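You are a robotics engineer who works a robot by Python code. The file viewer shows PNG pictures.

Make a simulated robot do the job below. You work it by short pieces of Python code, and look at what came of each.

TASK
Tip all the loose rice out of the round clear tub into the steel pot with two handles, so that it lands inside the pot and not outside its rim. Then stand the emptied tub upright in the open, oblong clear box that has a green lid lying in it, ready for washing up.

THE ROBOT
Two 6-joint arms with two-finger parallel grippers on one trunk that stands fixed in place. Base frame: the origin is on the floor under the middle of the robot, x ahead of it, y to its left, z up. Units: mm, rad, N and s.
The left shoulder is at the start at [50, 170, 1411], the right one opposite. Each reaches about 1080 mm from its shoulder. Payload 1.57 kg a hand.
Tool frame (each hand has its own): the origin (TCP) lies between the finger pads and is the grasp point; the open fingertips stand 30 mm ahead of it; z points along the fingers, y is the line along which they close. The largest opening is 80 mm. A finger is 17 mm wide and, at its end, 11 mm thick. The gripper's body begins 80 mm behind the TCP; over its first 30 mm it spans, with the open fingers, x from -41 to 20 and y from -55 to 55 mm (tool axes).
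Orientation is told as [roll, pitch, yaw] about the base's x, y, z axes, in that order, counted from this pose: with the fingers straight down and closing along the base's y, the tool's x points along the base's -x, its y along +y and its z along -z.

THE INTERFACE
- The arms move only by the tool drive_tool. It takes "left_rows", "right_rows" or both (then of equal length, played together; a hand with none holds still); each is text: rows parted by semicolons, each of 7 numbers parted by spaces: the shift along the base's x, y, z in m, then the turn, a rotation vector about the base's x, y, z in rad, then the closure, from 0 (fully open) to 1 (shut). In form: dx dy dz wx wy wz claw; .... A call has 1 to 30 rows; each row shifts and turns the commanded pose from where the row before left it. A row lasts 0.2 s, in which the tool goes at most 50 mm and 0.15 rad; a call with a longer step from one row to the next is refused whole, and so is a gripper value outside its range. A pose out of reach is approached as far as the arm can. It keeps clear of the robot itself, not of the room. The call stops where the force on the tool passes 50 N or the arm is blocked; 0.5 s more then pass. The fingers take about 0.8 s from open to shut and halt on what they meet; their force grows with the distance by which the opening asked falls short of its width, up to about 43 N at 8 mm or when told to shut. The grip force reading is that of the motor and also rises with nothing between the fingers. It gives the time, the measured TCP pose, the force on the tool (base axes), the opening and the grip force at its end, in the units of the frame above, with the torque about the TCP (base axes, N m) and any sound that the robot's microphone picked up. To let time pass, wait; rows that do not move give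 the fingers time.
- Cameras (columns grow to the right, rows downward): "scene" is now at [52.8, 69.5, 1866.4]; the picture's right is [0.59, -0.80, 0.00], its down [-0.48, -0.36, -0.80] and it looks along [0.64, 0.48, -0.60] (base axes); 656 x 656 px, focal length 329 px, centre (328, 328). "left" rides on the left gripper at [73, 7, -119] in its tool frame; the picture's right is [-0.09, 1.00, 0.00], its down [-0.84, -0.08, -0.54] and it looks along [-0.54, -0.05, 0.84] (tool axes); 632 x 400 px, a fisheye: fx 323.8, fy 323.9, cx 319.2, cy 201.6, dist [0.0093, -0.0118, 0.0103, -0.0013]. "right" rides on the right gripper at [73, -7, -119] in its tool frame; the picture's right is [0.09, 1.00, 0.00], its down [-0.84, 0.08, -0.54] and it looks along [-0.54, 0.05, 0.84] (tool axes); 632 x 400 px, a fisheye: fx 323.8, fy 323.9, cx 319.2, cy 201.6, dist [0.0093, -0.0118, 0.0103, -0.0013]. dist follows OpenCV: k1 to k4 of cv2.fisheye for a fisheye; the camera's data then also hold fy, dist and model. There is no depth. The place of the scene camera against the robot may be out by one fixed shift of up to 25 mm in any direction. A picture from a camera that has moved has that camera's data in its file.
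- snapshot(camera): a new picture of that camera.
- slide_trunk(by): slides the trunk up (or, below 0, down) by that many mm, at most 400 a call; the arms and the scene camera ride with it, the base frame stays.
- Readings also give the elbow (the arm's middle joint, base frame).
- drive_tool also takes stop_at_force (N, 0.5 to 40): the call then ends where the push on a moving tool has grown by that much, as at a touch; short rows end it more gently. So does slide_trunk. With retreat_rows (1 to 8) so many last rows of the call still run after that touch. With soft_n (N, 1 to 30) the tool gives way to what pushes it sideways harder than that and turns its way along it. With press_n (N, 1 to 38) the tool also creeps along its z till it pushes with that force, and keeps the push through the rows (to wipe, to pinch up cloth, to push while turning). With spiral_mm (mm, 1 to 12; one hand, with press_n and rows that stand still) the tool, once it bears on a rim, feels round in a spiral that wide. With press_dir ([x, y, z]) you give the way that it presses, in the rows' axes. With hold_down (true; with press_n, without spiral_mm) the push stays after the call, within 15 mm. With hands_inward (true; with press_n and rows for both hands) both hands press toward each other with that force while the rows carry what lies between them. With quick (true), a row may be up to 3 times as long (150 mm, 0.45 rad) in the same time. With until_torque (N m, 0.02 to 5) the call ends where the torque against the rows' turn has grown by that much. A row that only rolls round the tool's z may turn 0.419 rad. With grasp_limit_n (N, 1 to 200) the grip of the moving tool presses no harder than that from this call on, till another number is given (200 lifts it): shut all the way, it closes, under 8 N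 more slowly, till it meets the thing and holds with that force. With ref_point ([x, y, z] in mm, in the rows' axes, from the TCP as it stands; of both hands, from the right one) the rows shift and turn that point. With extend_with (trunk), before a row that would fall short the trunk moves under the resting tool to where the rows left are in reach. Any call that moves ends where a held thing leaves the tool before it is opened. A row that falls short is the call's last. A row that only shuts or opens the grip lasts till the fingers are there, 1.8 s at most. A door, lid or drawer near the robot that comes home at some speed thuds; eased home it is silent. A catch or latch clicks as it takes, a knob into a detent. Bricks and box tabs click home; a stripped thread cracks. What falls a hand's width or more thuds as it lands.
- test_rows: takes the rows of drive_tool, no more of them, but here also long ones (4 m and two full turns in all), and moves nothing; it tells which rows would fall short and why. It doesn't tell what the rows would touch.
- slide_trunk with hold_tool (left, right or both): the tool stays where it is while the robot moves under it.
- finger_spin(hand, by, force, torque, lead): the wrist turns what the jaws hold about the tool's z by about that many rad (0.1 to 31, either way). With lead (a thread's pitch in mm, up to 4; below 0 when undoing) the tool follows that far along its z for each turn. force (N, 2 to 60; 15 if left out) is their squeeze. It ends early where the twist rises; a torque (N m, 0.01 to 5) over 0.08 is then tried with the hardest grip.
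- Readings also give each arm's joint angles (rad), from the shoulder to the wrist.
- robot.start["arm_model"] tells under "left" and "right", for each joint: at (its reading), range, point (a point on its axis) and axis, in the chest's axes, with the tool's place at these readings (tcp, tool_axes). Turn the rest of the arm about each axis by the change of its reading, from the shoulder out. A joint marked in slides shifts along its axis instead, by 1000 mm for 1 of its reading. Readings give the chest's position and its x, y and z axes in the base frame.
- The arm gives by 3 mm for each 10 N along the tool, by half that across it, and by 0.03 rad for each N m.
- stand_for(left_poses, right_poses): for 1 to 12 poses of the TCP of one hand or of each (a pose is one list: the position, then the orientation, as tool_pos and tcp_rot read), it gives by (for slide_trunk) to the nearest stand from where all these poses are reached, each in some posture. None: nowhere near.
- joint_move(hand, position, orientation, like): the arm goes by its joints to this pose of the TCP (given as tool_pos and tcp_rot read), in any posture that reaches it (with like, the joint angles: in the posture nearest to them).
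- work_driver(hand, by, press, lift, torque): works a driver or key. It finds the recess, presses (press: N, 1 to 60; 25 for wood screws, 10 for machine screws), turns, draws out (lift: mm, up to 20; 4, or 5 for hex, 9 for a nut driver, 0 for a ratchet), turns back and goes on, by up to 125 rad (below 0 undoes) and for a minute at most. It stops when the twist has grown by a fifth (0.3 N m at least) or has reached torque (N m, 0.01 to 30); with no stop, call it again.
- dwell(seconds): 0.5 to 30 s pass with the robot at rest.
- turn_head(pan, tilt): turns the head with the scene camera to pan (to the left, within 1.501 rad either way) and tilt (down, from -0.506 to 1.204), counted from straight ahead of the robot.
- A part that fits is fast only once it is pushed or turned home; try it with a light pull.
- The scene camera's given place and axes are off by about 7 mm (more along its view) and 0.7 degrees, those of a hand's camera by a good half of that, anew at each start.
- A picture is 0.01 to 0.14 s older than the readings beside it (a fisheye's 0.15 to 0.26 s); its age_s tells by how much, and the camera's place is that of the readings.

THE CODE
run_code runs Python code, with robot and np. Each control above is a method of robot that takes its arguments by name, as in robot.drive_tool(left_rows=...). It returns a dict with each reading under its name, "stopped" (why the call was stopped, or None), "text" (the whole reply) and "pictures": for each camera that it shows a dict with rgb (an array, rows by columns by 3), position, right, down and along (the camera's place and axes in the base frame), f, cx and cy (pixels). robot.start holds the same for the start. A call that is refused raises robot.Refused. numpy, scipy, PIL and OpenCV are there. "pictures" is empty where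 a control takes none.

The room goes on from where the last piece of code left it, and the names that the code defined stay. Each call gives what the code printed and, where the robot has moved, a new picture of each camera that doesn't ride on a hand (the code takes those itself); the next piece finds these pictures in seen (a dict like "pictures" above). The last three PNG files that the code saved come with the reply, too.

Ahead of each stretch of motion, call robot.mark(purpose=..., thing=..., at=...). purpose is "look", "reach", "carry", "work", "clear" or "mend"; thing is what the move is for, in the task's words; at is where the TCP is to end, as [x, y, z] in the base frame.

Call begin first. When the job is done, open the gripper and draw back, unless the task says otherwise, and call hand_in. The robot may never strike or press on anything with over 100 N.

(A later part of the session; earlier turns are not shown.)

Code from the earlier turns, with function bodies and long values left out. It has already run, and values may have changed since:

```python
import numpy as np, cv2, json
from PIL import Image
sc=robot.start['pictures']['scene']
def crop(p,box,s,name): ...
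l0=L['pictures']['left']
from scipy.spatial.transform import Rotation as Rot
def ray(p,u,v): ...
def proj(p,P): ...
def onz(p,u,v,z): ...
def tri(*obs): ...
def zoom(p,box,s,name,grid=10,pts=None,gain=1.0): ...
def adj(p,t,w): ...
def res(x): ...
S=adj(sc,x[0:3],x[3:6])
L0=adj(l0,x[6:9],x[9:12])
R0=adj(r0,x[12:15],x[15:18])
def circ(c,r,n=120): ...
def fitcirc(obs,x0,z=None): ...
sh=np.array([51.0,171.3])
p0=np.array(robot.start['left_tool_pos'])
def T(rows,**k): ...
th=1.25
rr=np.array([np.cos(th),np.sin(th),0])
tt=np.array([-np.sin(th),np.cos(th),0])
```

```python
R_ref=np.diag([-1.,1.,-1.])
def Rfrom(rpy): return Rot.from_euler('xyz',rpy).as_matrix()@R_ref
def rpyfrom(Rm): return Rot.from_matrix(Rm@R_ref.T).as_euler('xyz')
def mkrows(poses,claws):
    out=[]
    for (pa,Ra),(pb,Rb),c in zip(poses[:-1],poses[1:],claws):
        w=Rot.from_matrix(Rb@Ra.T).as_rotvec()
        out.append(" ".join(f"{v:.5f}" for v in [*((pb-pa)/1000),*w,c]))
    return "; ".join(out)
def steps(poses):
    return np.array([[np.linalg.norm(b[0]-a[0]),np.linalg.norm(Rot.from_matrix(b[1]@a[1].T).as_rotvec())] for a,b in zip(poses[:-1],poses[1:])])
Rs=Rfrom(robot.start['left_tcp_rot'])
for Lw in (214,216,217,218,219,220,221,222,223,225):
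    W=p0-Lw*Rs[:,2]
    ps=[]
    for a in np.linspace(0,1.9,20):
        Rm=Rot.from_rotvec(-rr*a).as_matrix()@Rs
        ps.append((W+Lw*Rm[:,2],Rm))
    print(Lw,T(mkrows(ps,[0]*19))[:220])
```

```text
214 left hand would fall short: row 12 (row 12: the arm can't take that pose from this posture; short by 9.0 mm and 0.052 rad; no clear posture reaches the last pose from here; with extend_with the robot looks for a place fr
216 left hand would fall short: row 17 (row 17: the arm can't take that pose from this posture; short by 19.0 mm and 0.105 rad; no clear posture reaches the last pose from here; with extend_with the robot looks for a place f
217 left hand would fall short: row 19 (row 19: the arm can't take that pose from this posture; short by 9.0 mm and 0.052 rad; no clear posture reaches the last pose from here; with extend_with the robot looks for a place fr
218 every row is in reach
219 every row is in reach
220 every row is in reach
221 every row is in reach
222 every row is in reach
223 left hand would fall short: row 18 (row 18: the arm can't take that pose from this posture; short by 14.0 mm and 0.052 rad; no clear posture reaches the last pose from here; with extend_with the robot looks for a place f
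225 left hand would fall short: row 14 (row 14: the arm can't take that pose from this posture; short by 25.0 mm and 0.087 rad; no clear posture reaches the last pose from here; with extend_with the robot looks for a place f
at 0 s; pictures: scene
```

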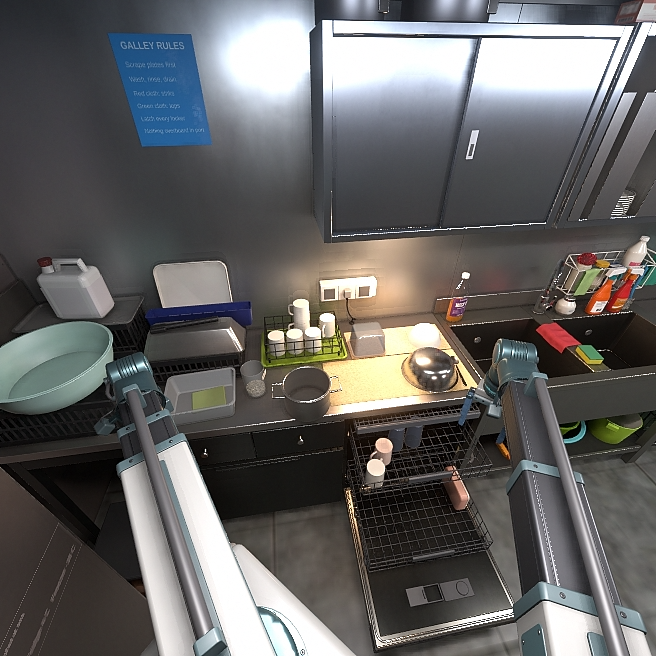

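```python
from scipy.spatial.transform import Slerp
LW=220.
fv=np.array([1,1,0])/2**.5; av=np.array([1,-1,0])/2**.5; zv=np.array([0,0,1.])
def ab(P): P=np.asarray(P,float); return np.array([P@av,P@fv,P[2]]).round(1)
def Rtool(yaw,phi,lean=0):
    # yaw: heading; phi: fingers pitched forward; lean: wrist leans to the right (deg)
    return Rot.from_euler('z',yaw,degrees=True).as_matrix()@Rot.from_euler('x',lean,degrees=True).as_matrix()@Rot.from_euler('y',-phi,degrees=True).as_matrix()@R_ref
state=robot.start
def cur():
    p=np.array(state['left_tool_pos']); Rm=Rfrom(state['left_tcp_rot']); return p,Rm,p-LW*Rm[:,2]
def ease(n):
    s=np.linspace(0,1,n+1); return 0.5*s+0.5*(1-np.cos(np.pi*s))/2
def levelpath(Wxy,Rt,n):
    p,Rm,W=cur(); sl=Slerp([0,1],Rot.from_matrix([Rm,Rt])); Wt=np.array([Wxy[0],Wxy[1],W[2]])
    return [((W+(Wt-W)*s)+LW*sl(s).as_matrix()[:,2],sl(s).as_matrix()) for s in np.clip(ease(n),0,1)]
def show(r):
    global state; state=r
    print('stopped',r['stopped'],'| t',r['clock'],'| pos',r['left_tool_pos'],r['left_tcp_rot'],'F',r['left_force'],'M',r['left_moment'],'w',r['left_gripper_width'],r['left_grip_force'],'| q',r['left_joint angles'],'| chest',r['chest position'],'| R',r['right_tool_pos'])
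def snapL(name='l.png',s=2):
    p=robot.snapshot(camera='left')['pictures']['left']
    Image.fromarray(p['rgb']).resize((632*s,400*s),Image.BICUBIC).save(name); return p
ps=levelpath(-125*av+870*fv,Rtool(45,22),13)
print(steps(ps).max(0),ps[-1][0])
rows=mkrows(ps,[0]*13); t=T(rows); print(t)
if t.startswith('every'):
    robot.mark(purpose='reach',thing='round clear tub',at=[float(v) for v in ps[-1][0]])
    r=robot.drive_tool(left_rows=rows); show(r); print(r['text'])
    l1=snapL()
```

```text
[39.5775563   0.08577342] [ 585.06966173  761.84635703 1204.919442  ]
every row is in reach
stopped None | t 3.1 | pos [586.3, 762.6, 1204.3] [0.0, -0.383, 0.785] F [0.2, 0.1, 0.0] M [-0.03, -0.01, 0.0] w 79.9 0.1 | q [0.841, 0.0, 0.157, 0.157, 0.023, -1.189, -0.061] | chest [2.1, 2.1, 1411.3] | R [685.6, 55.0, 1189.4]
clock: 3.1
left_tool_pos: [586.3, 762.6, 1204.3]
left_tcp_rot: [0.0, -0.383, 0.785]
left_force: [0.2, 0.1, 0.0]
left_moment: [-0.03, -0.01, 0.0]
left_gripper_width: 79.9
left_grip_force: 0.1
left_joint angles: [0.841, 0.0, 0.157, 0.157, 0.023, -1.189, -0.061]
left_elbow: [460.5, 628.4, 1410.6]
right_tool_pos: [685.6, 55.0, 1189.4]
right_tcp_rot: [-0.002, 0.002, 0.0]
right_force: [-0.9, -0.5, -0.1]
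right_moment: [0.01, -0.01, -0.03]
right_gripper_width: 79.9
right_grip_force: 0.2
right_joint angles: [-0.339, 0.0, 0.126, 0.147, 0.0, -1.571, 0.339]
right_elbow: [590.3, 22.9, 1411.6]
left joints allow a turn about the tool's z of: [2.793, -2.967]
trunk travel left (down, up): [-916.0, 54.0]
chest position: [2.1, 2.1, 1411.3]
chest axes: [[1.0, 0.0, -0.0013], [0.0, 1.0, -0.0013], [0.0013, 0.0013, 1.0]]
head pan, tilt: [0.637, 0.642]
at 3 s; pictures: scene, l.png
```

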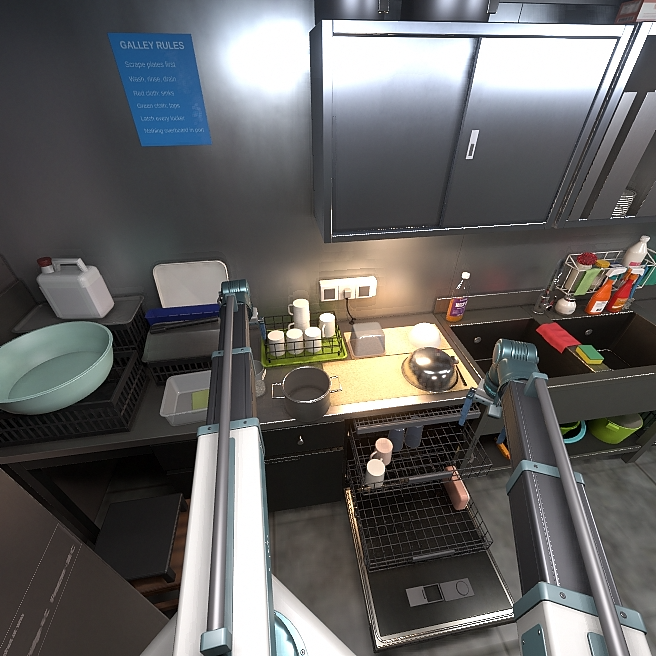

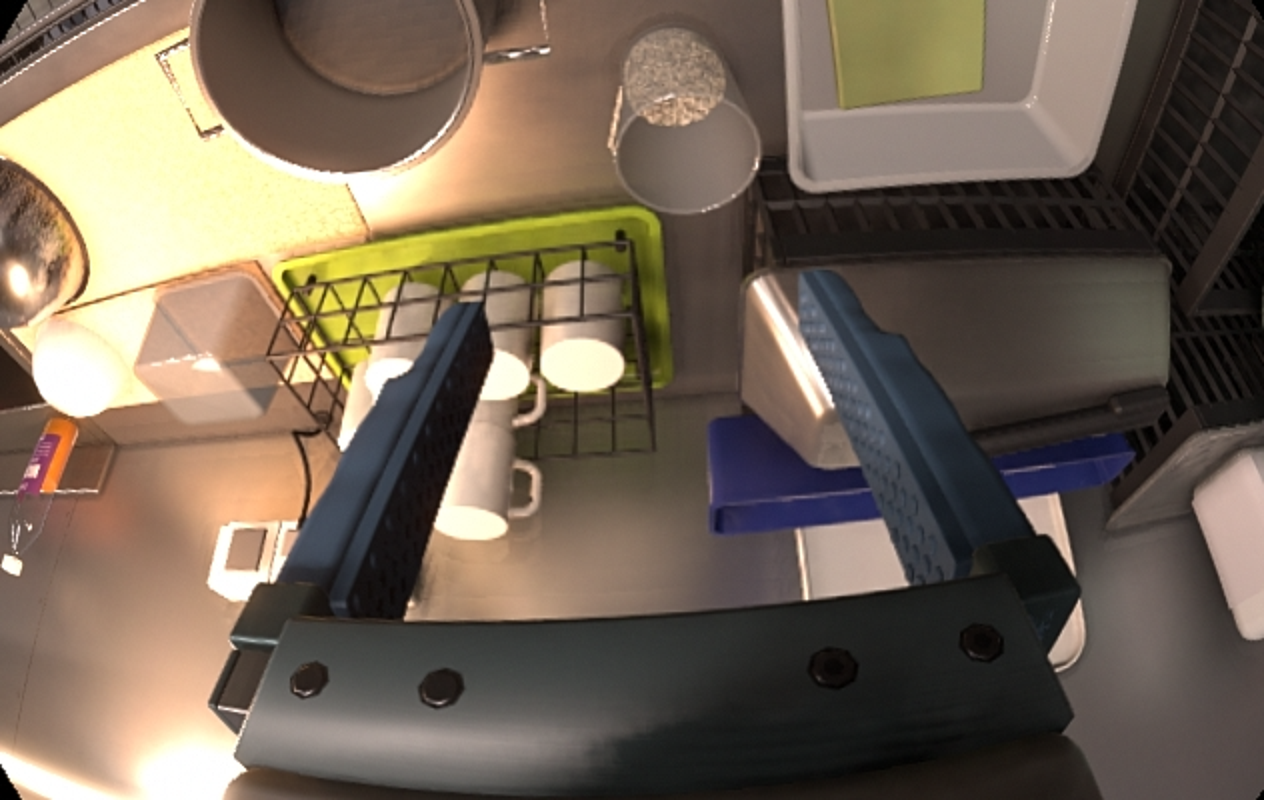

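```python
sc1=seen['scene']
L1=l1
zoom(l1,(290,0,400,120),8,'a.png',gain=1.0,pts=[circ([641,868,940],48,40),circ([640,867,835],42.5,40)])
zoom(l1,(60,0,290,130),5,'b.png',gain=1.0,pts=[circ([713.3,647,934],92,60)])
zoom(l1,(380,0,580,110),6,'c.png',gain=1.0)
```

```text
at 3 s; pictures: a.png, b.png, c.png
```

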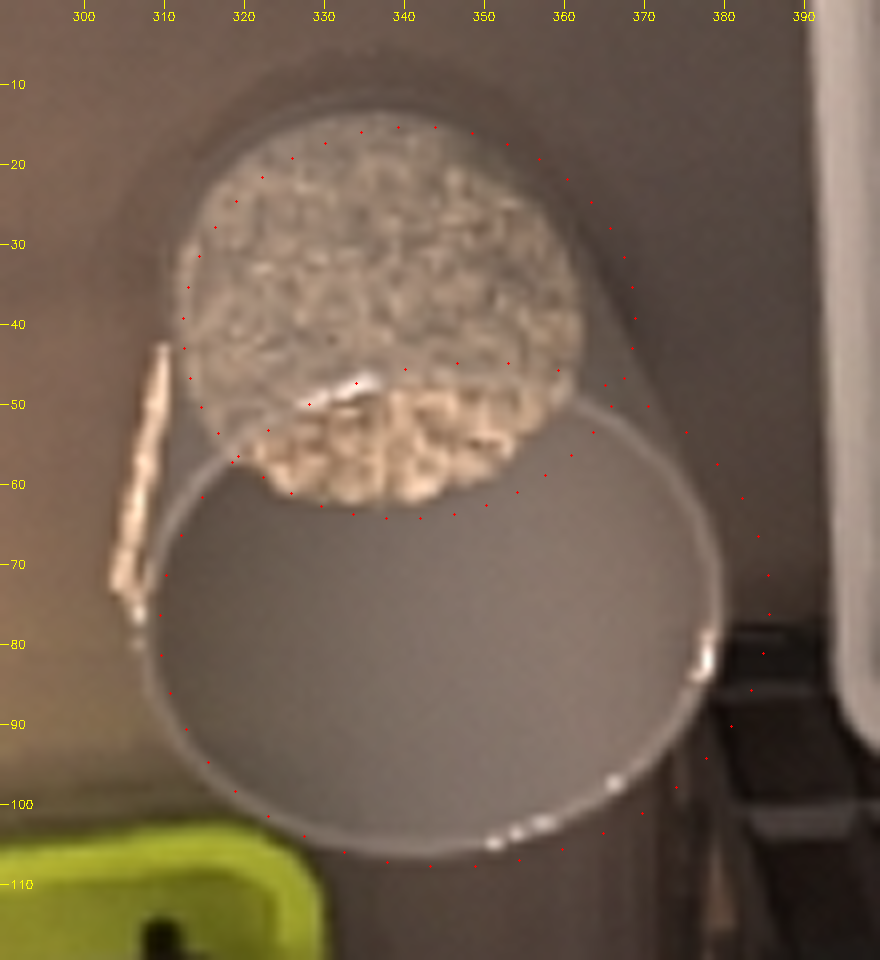

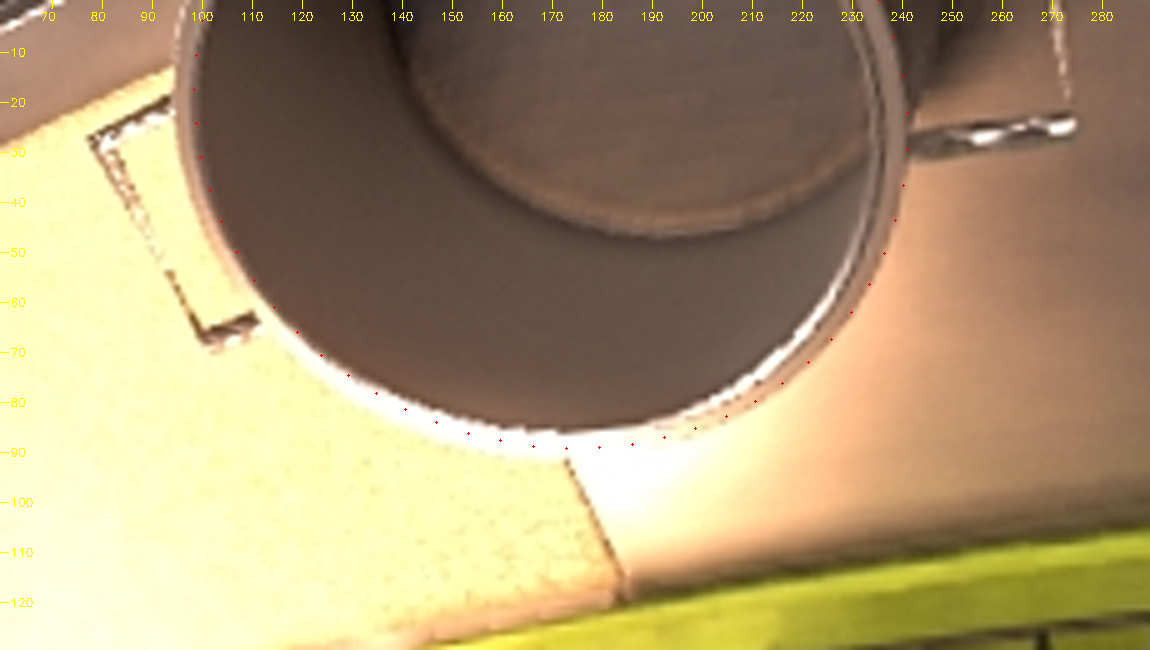

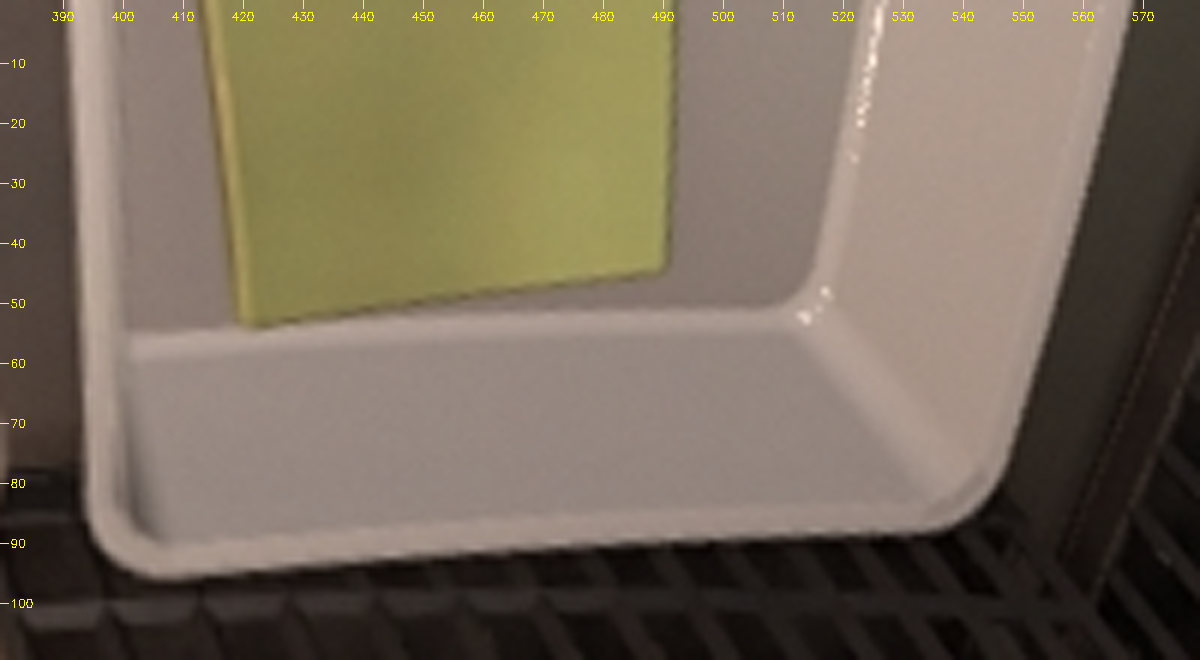

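```python
tubL1=[(307.5,78),(311,91),(320,100),(330,104.8),(342,106),(355,103.8),(368,96.7),(376,86.5),(379,75),(376.5,63),(370,55),(362,50),(345,47.3),(331,48.7),(318,57),(311,65)]
tubS=[(240.1,370),(252,359.9),(263.4,367),(251,376),(243,363),(260,373.3)]
print('tub rim',fitcirc([(S,tubS),(l1,tubL1)],[641,868,940,45]))
potS=[(282.5,386),(306,366),(330.3,384),(306,401.8),(290,372),(322,370),(320,398.5),(290,398)]
potR=[(604.8,181),(612,149),(630,125),(620,204.5),(609,199)]
potL=[(96.5,20),(99,38),(112,61),(140,81.5),(172,88.5),(200,84),(222,70),(235,48),(238.5,25),(233.5,2)]
print('pot',fitcirc([(S,potS),(R0,potR),(l1,potL)],[710,640,930,85]))
print('rice top',fitcirc([(S,[(245.5,387),(264.8,387),(255,379)]),(L0,[(423.3,270),(437,284.7),(427,280)]),(l1,[(312,39),(315,50),(325,60),(338,62.5),(352,57),(360,48),(362.3,39)])],[640,860,830,38]))
print('lidFL',tri((S,191.3,392.2),(L0,534.5,194.7),(l1,490.5,44)))
print('lidFR',tri((S,223.3,385.3),(l1,421.5,54)))
print('mat',tri((S,322,362.7),(R0,585,224.7),(l1,185.5,119)))
print('hRF',tri((S,337,376),(R0,588.5,208),(l1,101,68)), 'hLF',tri((S,272,384),(l1,274,24.5)))
print('floorFL',tri((S,178,392.5),(L0,554,180),(l1,514,52)))
zoom(sc1,(150,355,230,435),10,'a.png',gain=1.3)
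```

```text
tub rim (array([640.1, 858.8, 949.5,  43.9]), array([1.6, 0.3, 0.8, 0.4, 1.5, 0.3, 0.1, 0.3, 0.2, 0.4, 0.1, 0.2, 0.3,
       0.6, 0.4, 0.2, 0.3, 0.2, 0.7, 0.3, 0.4, 0. , 0. ]))
pot (array([713.1, 644.4, 936. ,  91.8]), array([0.3, 0.2, 0.9, 0. , 0.1, 0.5, 0. , 0.6, 0.5, 1. , 0.1, 0.5, 0.4,
       0.3, 0.5, 0.3, 0.3, 0.5, 0.3, 0.9, 0.2, 0.2, 0.7, 0. ]))
rice top (array([642.9, 862.8, 835.8,  38. ]), array([1.7, 0.7, 1.3, 1.4, 1.1, 1.5, 0.1, 0.5, 0.4, 0.5, 0.5, 0.7, 0.4,
       0. ]))
lidFL (array([ 466.6, 1058.3,  825.7]), [3.7, 0.8, 4.5])
lidFR (array([569.8, 983.6, 828.5]), [1.9, 1.9])
mat (array([937.8, 743.7, 817.8]), [1.6, 1.6, 3.2])
hRF (array([828. , 582. , 918.8]), [3.1, 2.9, 1.4]) hLF (array([641.9, 757.4, 921.7]), [3.1, 3.1])
floorFL (array([ 437.2, 1108.9,  818.7]), [3.5, 1.2, 3.8])
at 3 s; pictures: a.png
```

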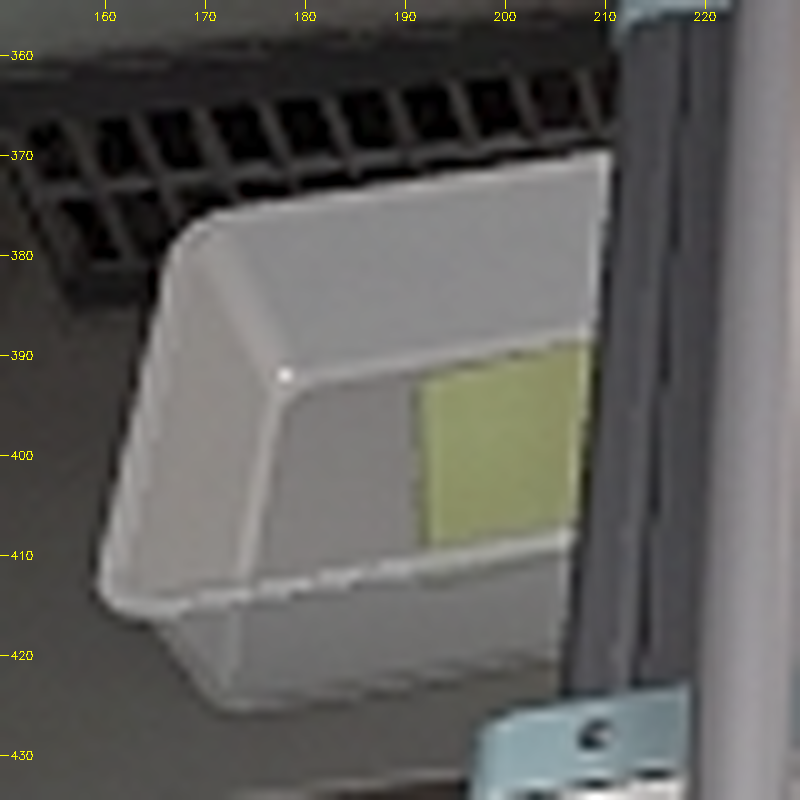

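```python
robot.mark(purpose='reach',thing='round clear tub',at=[586,763,979])
r=robot.slide_trunk(by=-225); show(r)
l2=snapL()
```

```text
stopped None | t 6.0 | pos [585.3, 761.8, 978.3] [0.0, -0.385, 0.787] F [0.2, -0.5, 0.0] M [-0.01, 0.01, 0.01] w 79.9 0.0 | q [0.841, 0.0, 0.157, 0.157, 0.021, -1.185, -0.058] | chest [0.1, 1.9, 1184.4] | R [685.8, 54.6, 963.8]
at 6 s; pictures: scene, l.png
```

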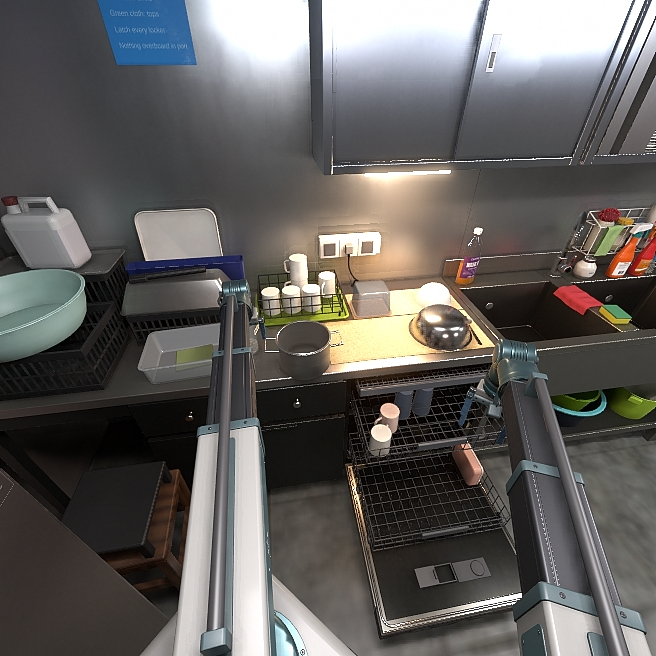

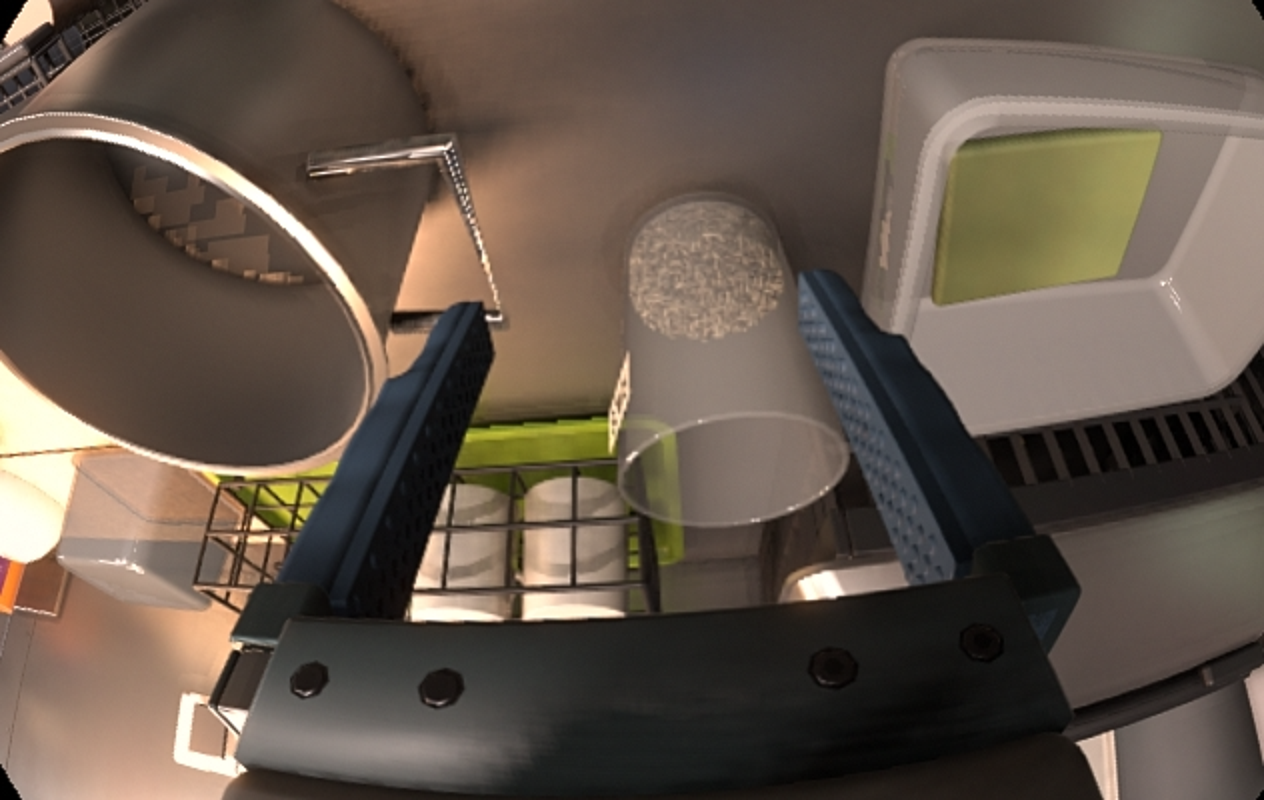

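```python
sc2=seen['scene']
zoom(l2,(290,85,440,275),6,'a.png',gain=1.15,pts=[circ([641,861,945],44.5,40)])
zoom(l2,(0,30,270,250),4,'b.png',grid=20,pts=[circ([713.1,644.4,936],92,60)])
zoom(l2,(420,10,632,230),5,'c.png',gain=1.0)
```

```text
at 6 s; pictures: a.png, b.png, c.png
```

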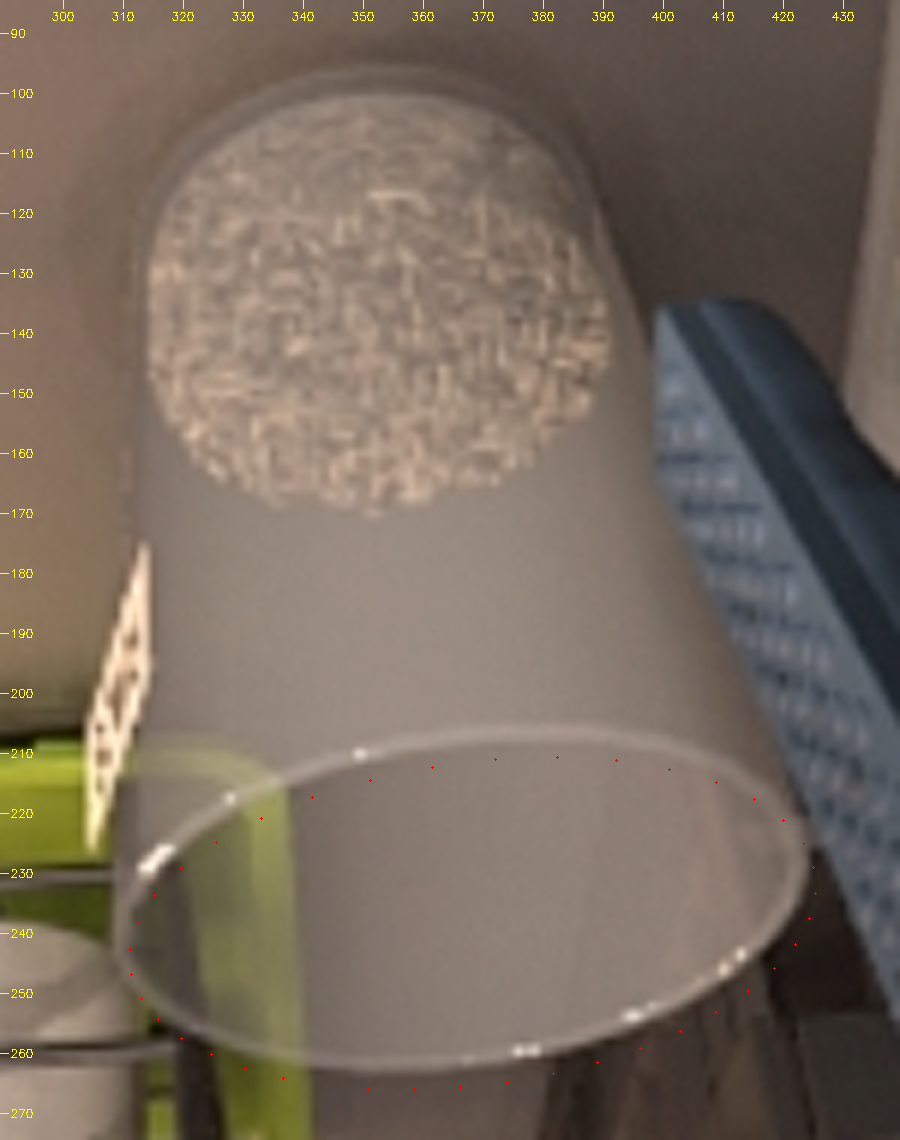

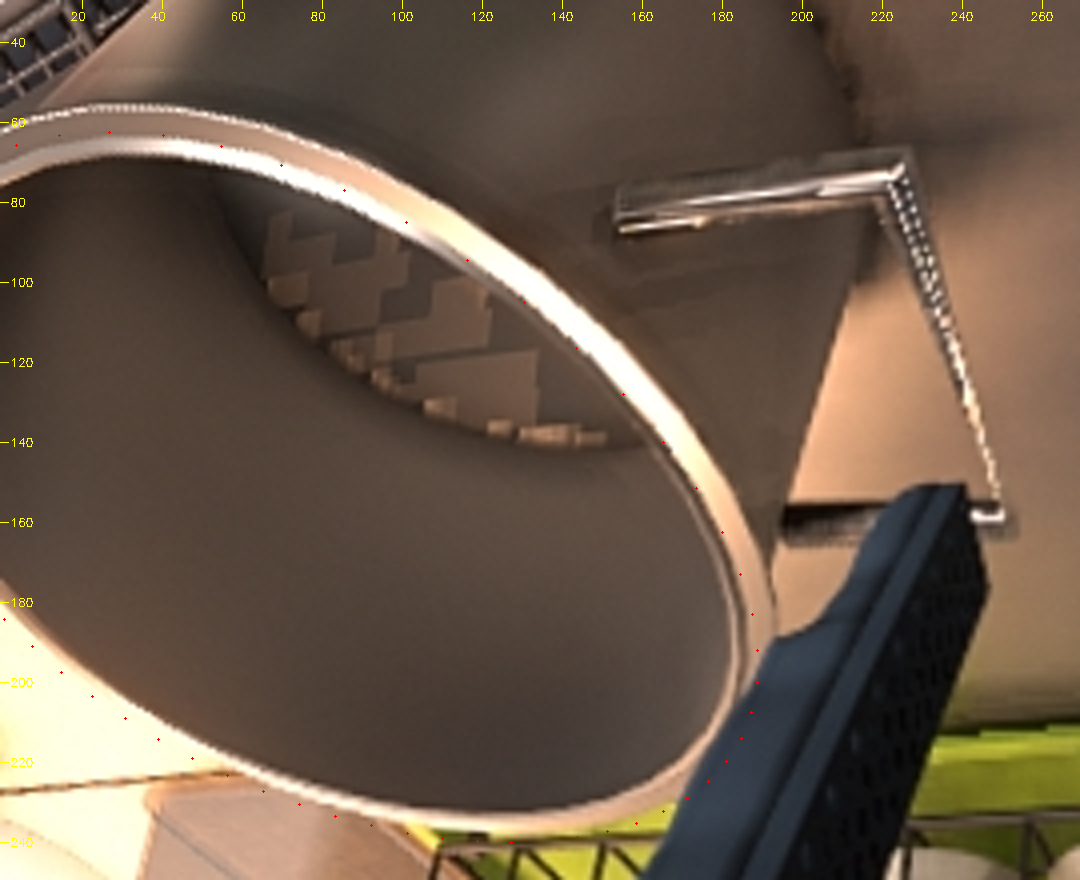

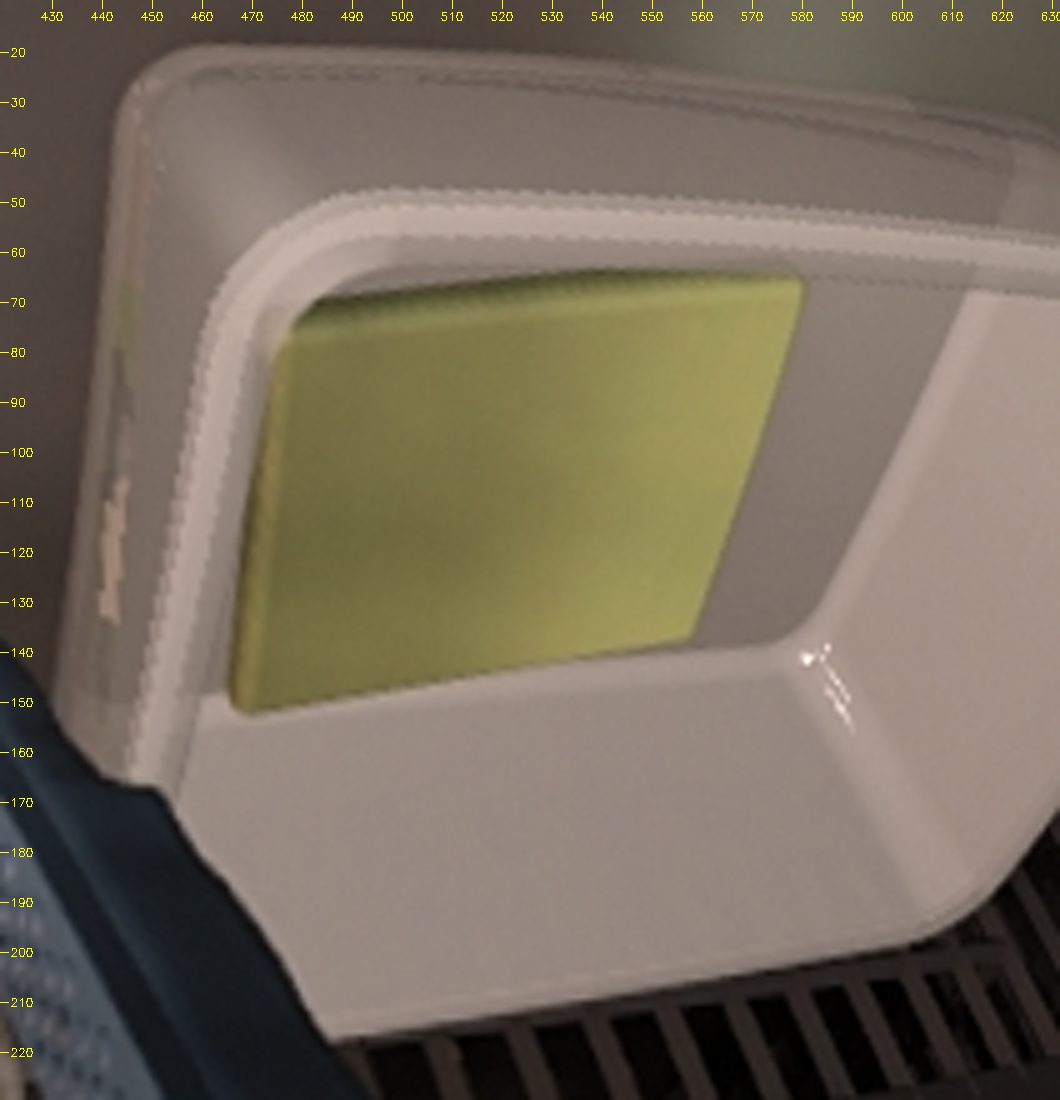

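```python
tubL2=[(309.5,240),(314,229),(328,217.5),(349.5,210),(365,207),(380,206.3),(400,208.5),(415,215),(423,226),(420,236),(410.5,246),(395,253.8),(377,259.7),(355,262),(335,260),(318,253.5),(311.5,247)]
print('tub rim',fitcirc([(l1,tubL1),(l2,tubL2)],[641,861,945,45]))
print('tub rim+S',fitcirc([(l1,tubL1),(l2,tubL2),(S,tubS)],[641,861,945,45]))
baseL1=[(320,17),(328,13),(337,11.7),(348,14),(356,20)]
baseL2=[(315,116),(325,105),(340,97),(355,95),(370,97.5),(381,104),(388,115)]
for z in (810,815,820): print('base',z,fitcirc([(l1,baseL1),(l2,baseL2)],[641,861,z,40],z=z))
print('rice',fitcirc([(l1,[(312,39),(315,50),(325,60),(338,62.5),(352,57),(360,48),(362.3,39)]),(l2,[(314.5,140),(318,155),(328,165),(351,169.5),(372,164.5),(387,152),(391,140)])],[640,860,830,38]))
potL2=[(0,68),(32,61),(70,67),(110,85),(150,118),(178,155),(188,190),(170,225),(130,235),(80,229),(40,211),(5,184)]
print('pot',fitcirc([(l1,potL),(l2,potL2),(S,potS),(R0,potR)],[710,640,930,85]))
print('pot',fitcirc([(l1,potL),(l2,potL2)],[710,640,930,85]))
print('lidFL',tri((l2,557.5,137),(l0,534.5,194.7),(l1,490.5,44)))
print('lidFR',tri((l2,469,152),(l1,421.5,54)))
print('lidNL',tri((l2,580,66),(l0,505,170)))
print('hLF',tri((l2,249,158.5),(l1,274,24.5)),'hLN',tri((l2,224,73),(l0,379.5,293)))
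print('floorFL',tri((l0,554,180),(l1,514,52),(l2,581,141.5)))
for z in (820,825): print([ab(onz(l2,*q,z)) for q in [(557.5,137),(469,152),(580,66),(477,75)]])
p,Rm,W=cur()
tips=np.array([p+Rm@np.array([sx*8.5,sy*40,zz]) for sx in(1,-1) for sy in (1,-1) for zz in (30,20,10,0,-20,-40)])
zoom(l2,(200,120,480,300),4,'a.png',gain=1.8,pts=[tips,p[None]])
```

```text
tub rim (array([644.8, 863.7, 938.5,  45.1]), array([ 0.3,  0.2,  0.3,  0.6,  0.3,  0.3,  0.2,  0. ,  0.1,  0.6,  0.4,
        0.2,  0.9,  0.1,  0.8,  0.4,  0.4,  0.1,  0.3,  0.3,  0.1,  0.2,
        0.1,  0.1,  0.6,  0.3,  0.4,  0.9,  0.2,  0.1,  0.1,  0.5,  0.5,
       -0. ]))
tub rim+S (array([644.9, 864.1, 938.2,  45.3]), array([ 0.3,  0.1,  0.2,  0.5,  0.1,  0.1,  0.1,  0.2,  0.1,  0.5,  0.4,
        0.2,  0.9,  0. ,  0.8,  0.4,  0.4,  0.1,  0.2,  0.5,  0.3,  0.4,
        0.2,  0.2,  0.4,  0.4,  0.4,  0.9,  0.2,  0.1,  0.2,  0.6,  0.6,
        1.6,  1. ,  1.5,  0.6,  2.2,  0.8, -0. ]))
base 810 (array([643.2, 862.3, 810. ,  39.9]), array([1.1, 1.1, 1.1, 0.8, 0.7, 0.4, 0.1, 0.7, 0.7, 0.9, 0.6, 0.2, 0. ]))
base 815 (array([640.8, 859.3, 815. ,  39.3]), array([1.7, 1.9, 1.8, 1.3, 0.9, 0.6, 0.4, 1.1, 1.2, 1.2, 0.8, 0.2, 0. ]))
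base 820 (array([638.6, 856.3, 820. ,  38.8]), array([ 2.5,  2.6,  2.5,  1.9,  1.2,  0.7,  0.7,  1.6,  1.6,  1.7,  1.2,
        0.1, -0. ]))
rice (array([644.6, 862.9, 834. ,  38. ]), array([0.6, 1.2, 0. , 0.4, 0.2, 0. , 0.5, 0.7, 0.2, 0.6, 0.2, 0.1, 0.2,
       0.4, 0. ]))
pot (array([714.6, 644.3, 932. ,  91.8]), array([0.8, 1.7, 1.5, 0.7, 0.4, 1. , 1.4, 0.4, 0.2, 0.7, 1.2, 0.4, 0.7,
       1.5, 0.4, 0.2, 1.1, 1.1, 1.8, 0.1, 0.1, 0.3, 0.6, 0.7, 1.1, 0.5,
       0.5, 0.2, 0.6, 0.4, 2.2, 0.7, 1.4, 1.1, 1.3, 0. ]))
pot (array([717.6, 643.8, 929.6,  92.8]), array([ 0.1,  0.8,  0.5,  0.3,  0.4,  0.5,  1.2,  0.7,  0.5,  0.2,  1. ,
        0.5,  0.3,  1.1,  0.2,  0.3,  0.8,  0.4,  1. ,  0.7,  0.8,  1. ,
       -0. ]))
lidFL (array([ 468.4, 1059.7,  819.1]), [1.1, 1.6, 1.8])
lidFR (array([572.7, 987.6, 819.1]), [0.6, 0.6])
lidNL (array([408.1, 973. , 816.8]), [0.2, 0.2])
hLF (array([650.3, 758.1, 909.1]), [0.7, 0.7]) hLN (array([599. , 712. , 910.7]), [2.0, 2.0])
floorFL (array([ 438.6, 1108.7,  814.5]), [1.3, 1.0, 0.7])
[array([-415.9, 1079.9,  820. ]), array([-292.3, 1102.7,  820. ]), array([-396.1,  975. ,  820. ]), array([-273.2,  996.4,  820. ])]
[array([-409.9, 1074.9,  825. ]), array([-289. , 1097.2,  825. ]), array([-390.6,  972.2,  825. ]), array([-270.2,  993.2,  825. ])]
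at 6 s; pictures: a.png
```

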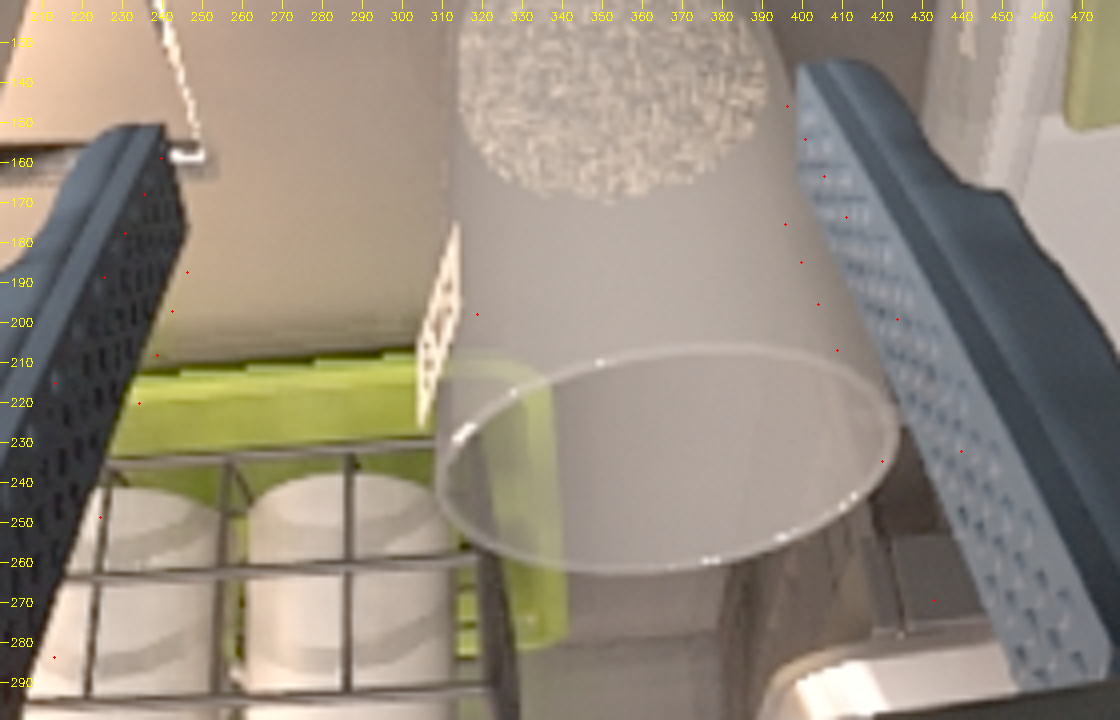

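```python
TC=np.array([646.3,865.3,941.]); TR=45.2; TH=130.; TRb=40.
Rg=Rtool(45,35,2.5)
print(Rg.round(3))
G=TC+42*av-3*fv-10.4*zv
Wg=G-LW*Rg[:,2]; print('G',G,'Wg',Wg, ab(Wg))
ps=levelpath(Wg,Rg,6); print(steps(ps).max(0)); print([ab(p+30*Rm[:,2]) for p,Rm in ps])
rows=mkrows(ps,[0.15,0.3,0.45,0.5,0.5,0.5]); t=T(rows); print(t)
if t.startswith('every'):
    robot.mark(purpose='reach',thing='round clear tub',at=[float(v) for v in ps[-1][0]])
    r=robot.drive_tool(left_rows=rows); show(r)
    l3=snapL()
    zoom(l3,(220,20,500,260),4,'a.png',gain=1.2,pts=[circ(TC,TR,40),circ(TC-TH*zv,TRb,40)])
```

```text
[[-0.597 -0.706  0.38 ]
 [-0.562  0.706  0.431]
 [-0.573  0.044 -0.818]]
G [673.87716447 833.48019485 930.6       ] Wg [ 590.20803636  738.69421638 1110.64192647] [-105.   939.7 1110.6]
[24.33708193  0.04792989]
[array([-124.8,  963.8,  950.5]), array([-123.6,  978. ,  953.1]), array([-121.8,  999.2,  957.2]), array([-119.6, 1024.2,  962.6]), array([-117.3, 1048.9,  968.5]), array([-115.3, 1069.5,  973.8]), array([-113.9, 1083.1,  977.6])]
every row is in reach
stopped None | t 7.7 | pos [674.8, 832.5, 1003.8] [0.05, -0.608, 0.756] F [-0.9, 0.1, 0.4] M [-0.02, -0.01, -0.01] w 39.9 0.1 | q [0.812, 0.0, 0.192, 0.192, -0.023, -0.96, -0.031] | chest [0.2, 1.9, 1184.9] | R [684.9, 54.8, 963.9]
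at 8 s; pictures: scene, l.png, a.png
```

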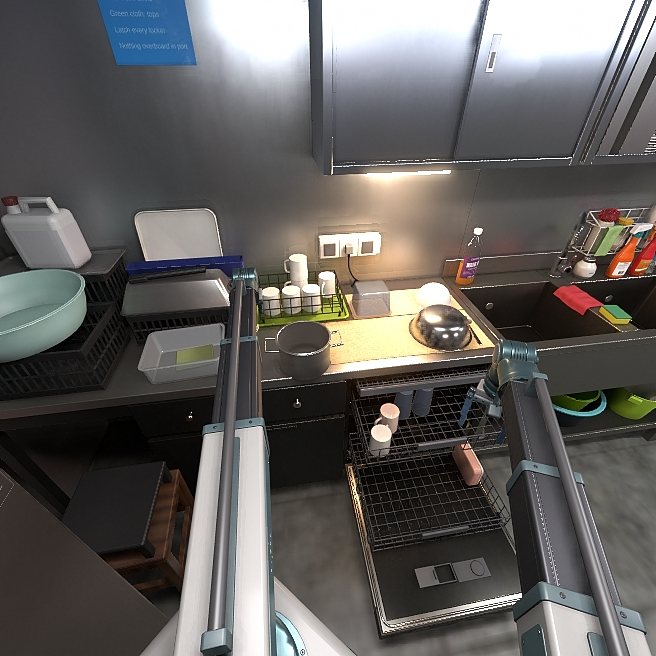

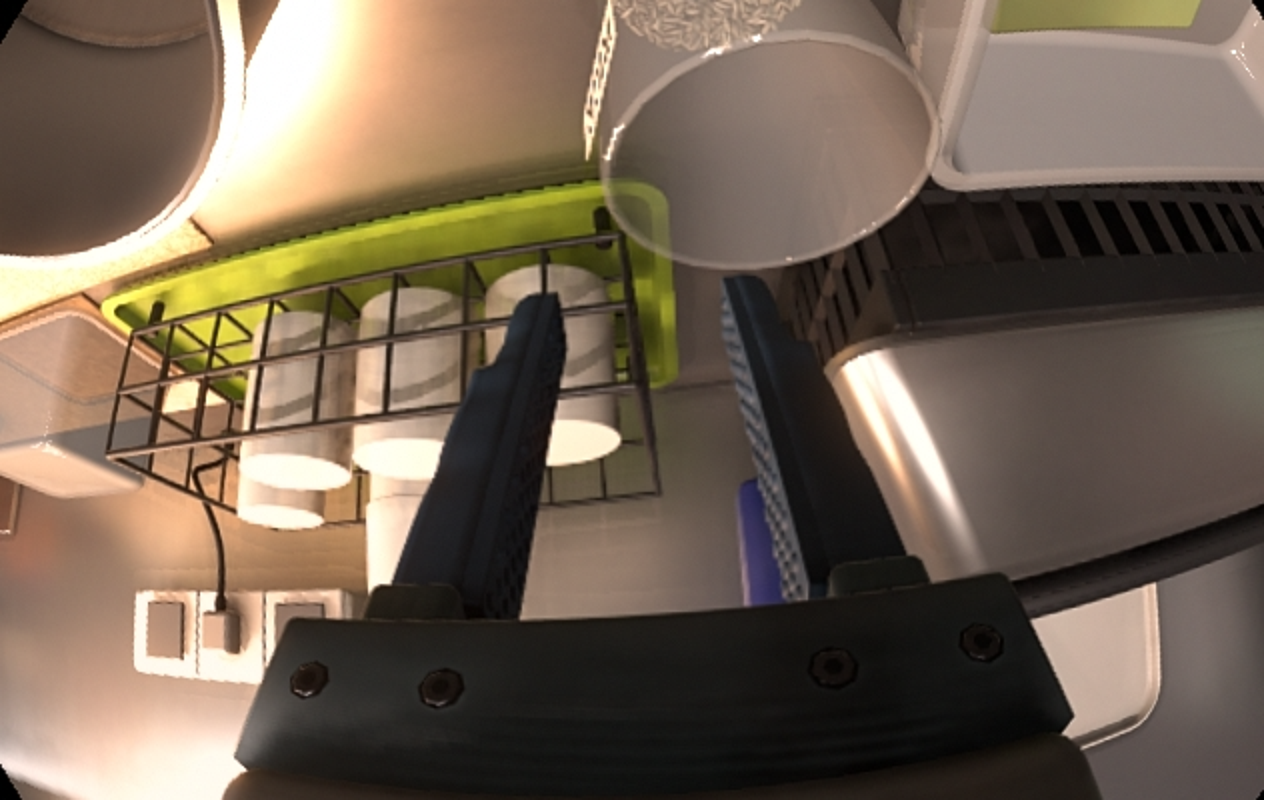

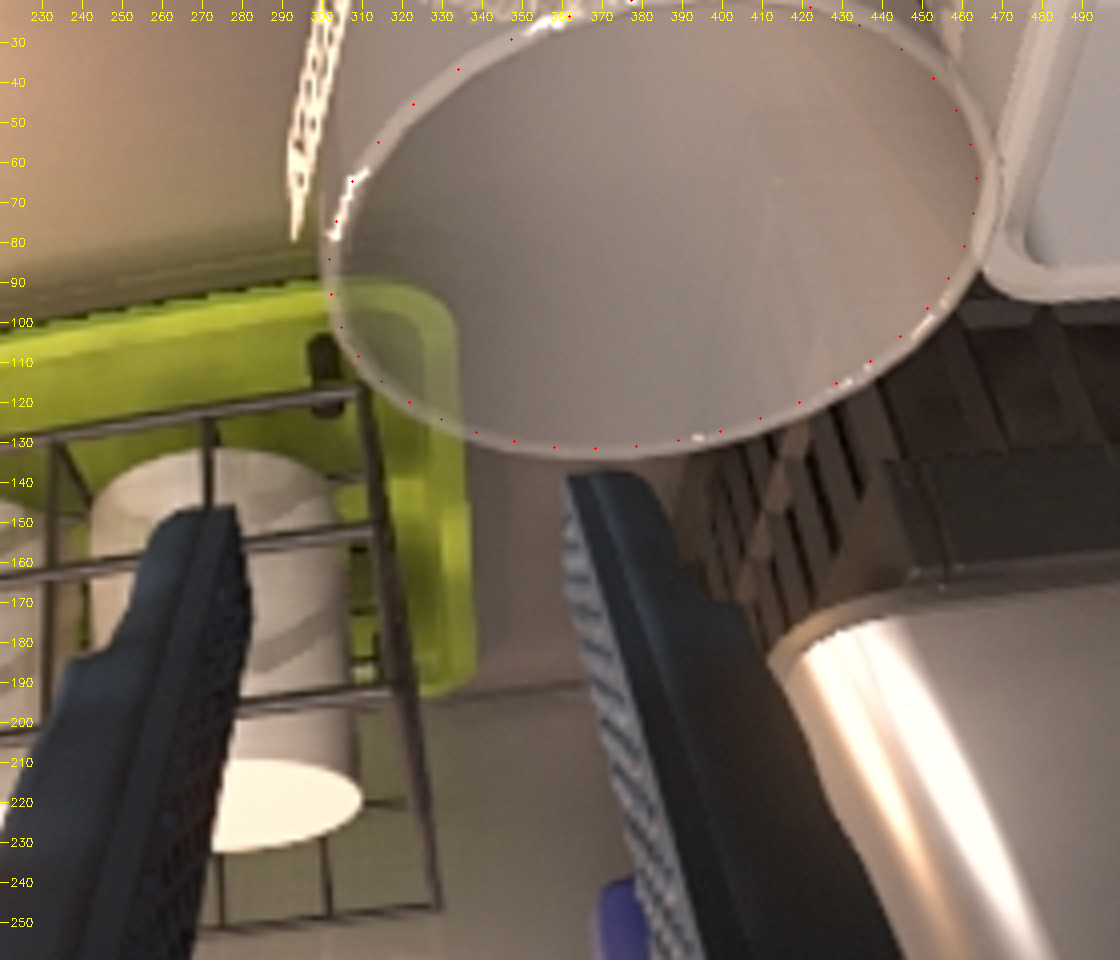

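```python
tubL3=[(302,85),(303.5,77),(308,64.5),(322,46),(340,32),(356,25),(400,17),(435,25),(458,44),(467,62),(463,83),(451,100),(431,115),(394,129),(367,132.3),(340,128.5),(320,119),(307,103)]
print(fitcirc([(l1,tubL1),(l2,tubL2),(l3,tubL3)],[645,864,940,45]))
print(fitcirc([(l2,tubL2),(l3,tubL3)],[645,864,940,45]))
robot.mark(purpose='reach',thing='round clear tub',at=[675,833,930])
r=robot.slide_trunk(by=-74,stop_at_force=4); show(r)
l4=snapL()
```

```text
(array([646.1, 866.4, 938.7,  45.9]), array([ 0.2,  0.4,  1.1,  1.2,  1.8,  2. ,  2.1,  2. ,  1.2,  0.3,  0.8,
        1.1,  0.6,  1.6,  0.7,  0.8,  1.1,  1.7,  2.4,  1.7,  1.8,  1.5,
        1.4,  0.6,  0.6,  2.4,  2.6,  2.9,  2.1,  1.8,  1.5,  0.6,  0.2,
        0.2,  0.7,  1.1,  1.5,  1.3,  2.1,  2. ,  2. ,  1.2,  2.4,  2.8,
        2.6,  2.1,  1.9,  2.5,  2.3,  1.9,  0.3, -0. ]))
(array([647.9, 869.3, 936.5,  47. ]), array([ 1. ,  1.2,  1.7,  0.9,  0.9,  0.6,  0.3,  0.5,  1.6,  2.8,  2.5,
        2.7,  1.8,  1.4,  1.1,  0.2,  0.4,  0.1,  0.6,  0.7,  0.8,  0.5,
        1.1,  1. ,  1.1,  0.7,  2.5,  2.5,  2.1,  1.4,  1.1,  1.6,  1.5,
        1.1,  0.4, -0. ]))
stopped None | t 12.7 | pos [673.8, 833.3, 928.7] [0.05, -0.606, 0.756] F [0.2, -0.5, -0.2] M [0.0, 0.02, 0.0] w 39.9 0.2 | q [0.812, 0.0, 0.192, 0.192, -0.023, -0.962, -0.033] | chest [1.0, 1.2, 1112.5] | R [685.3, 55.5, 891.8]
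at 13 s; pictures: scene, l.png
```

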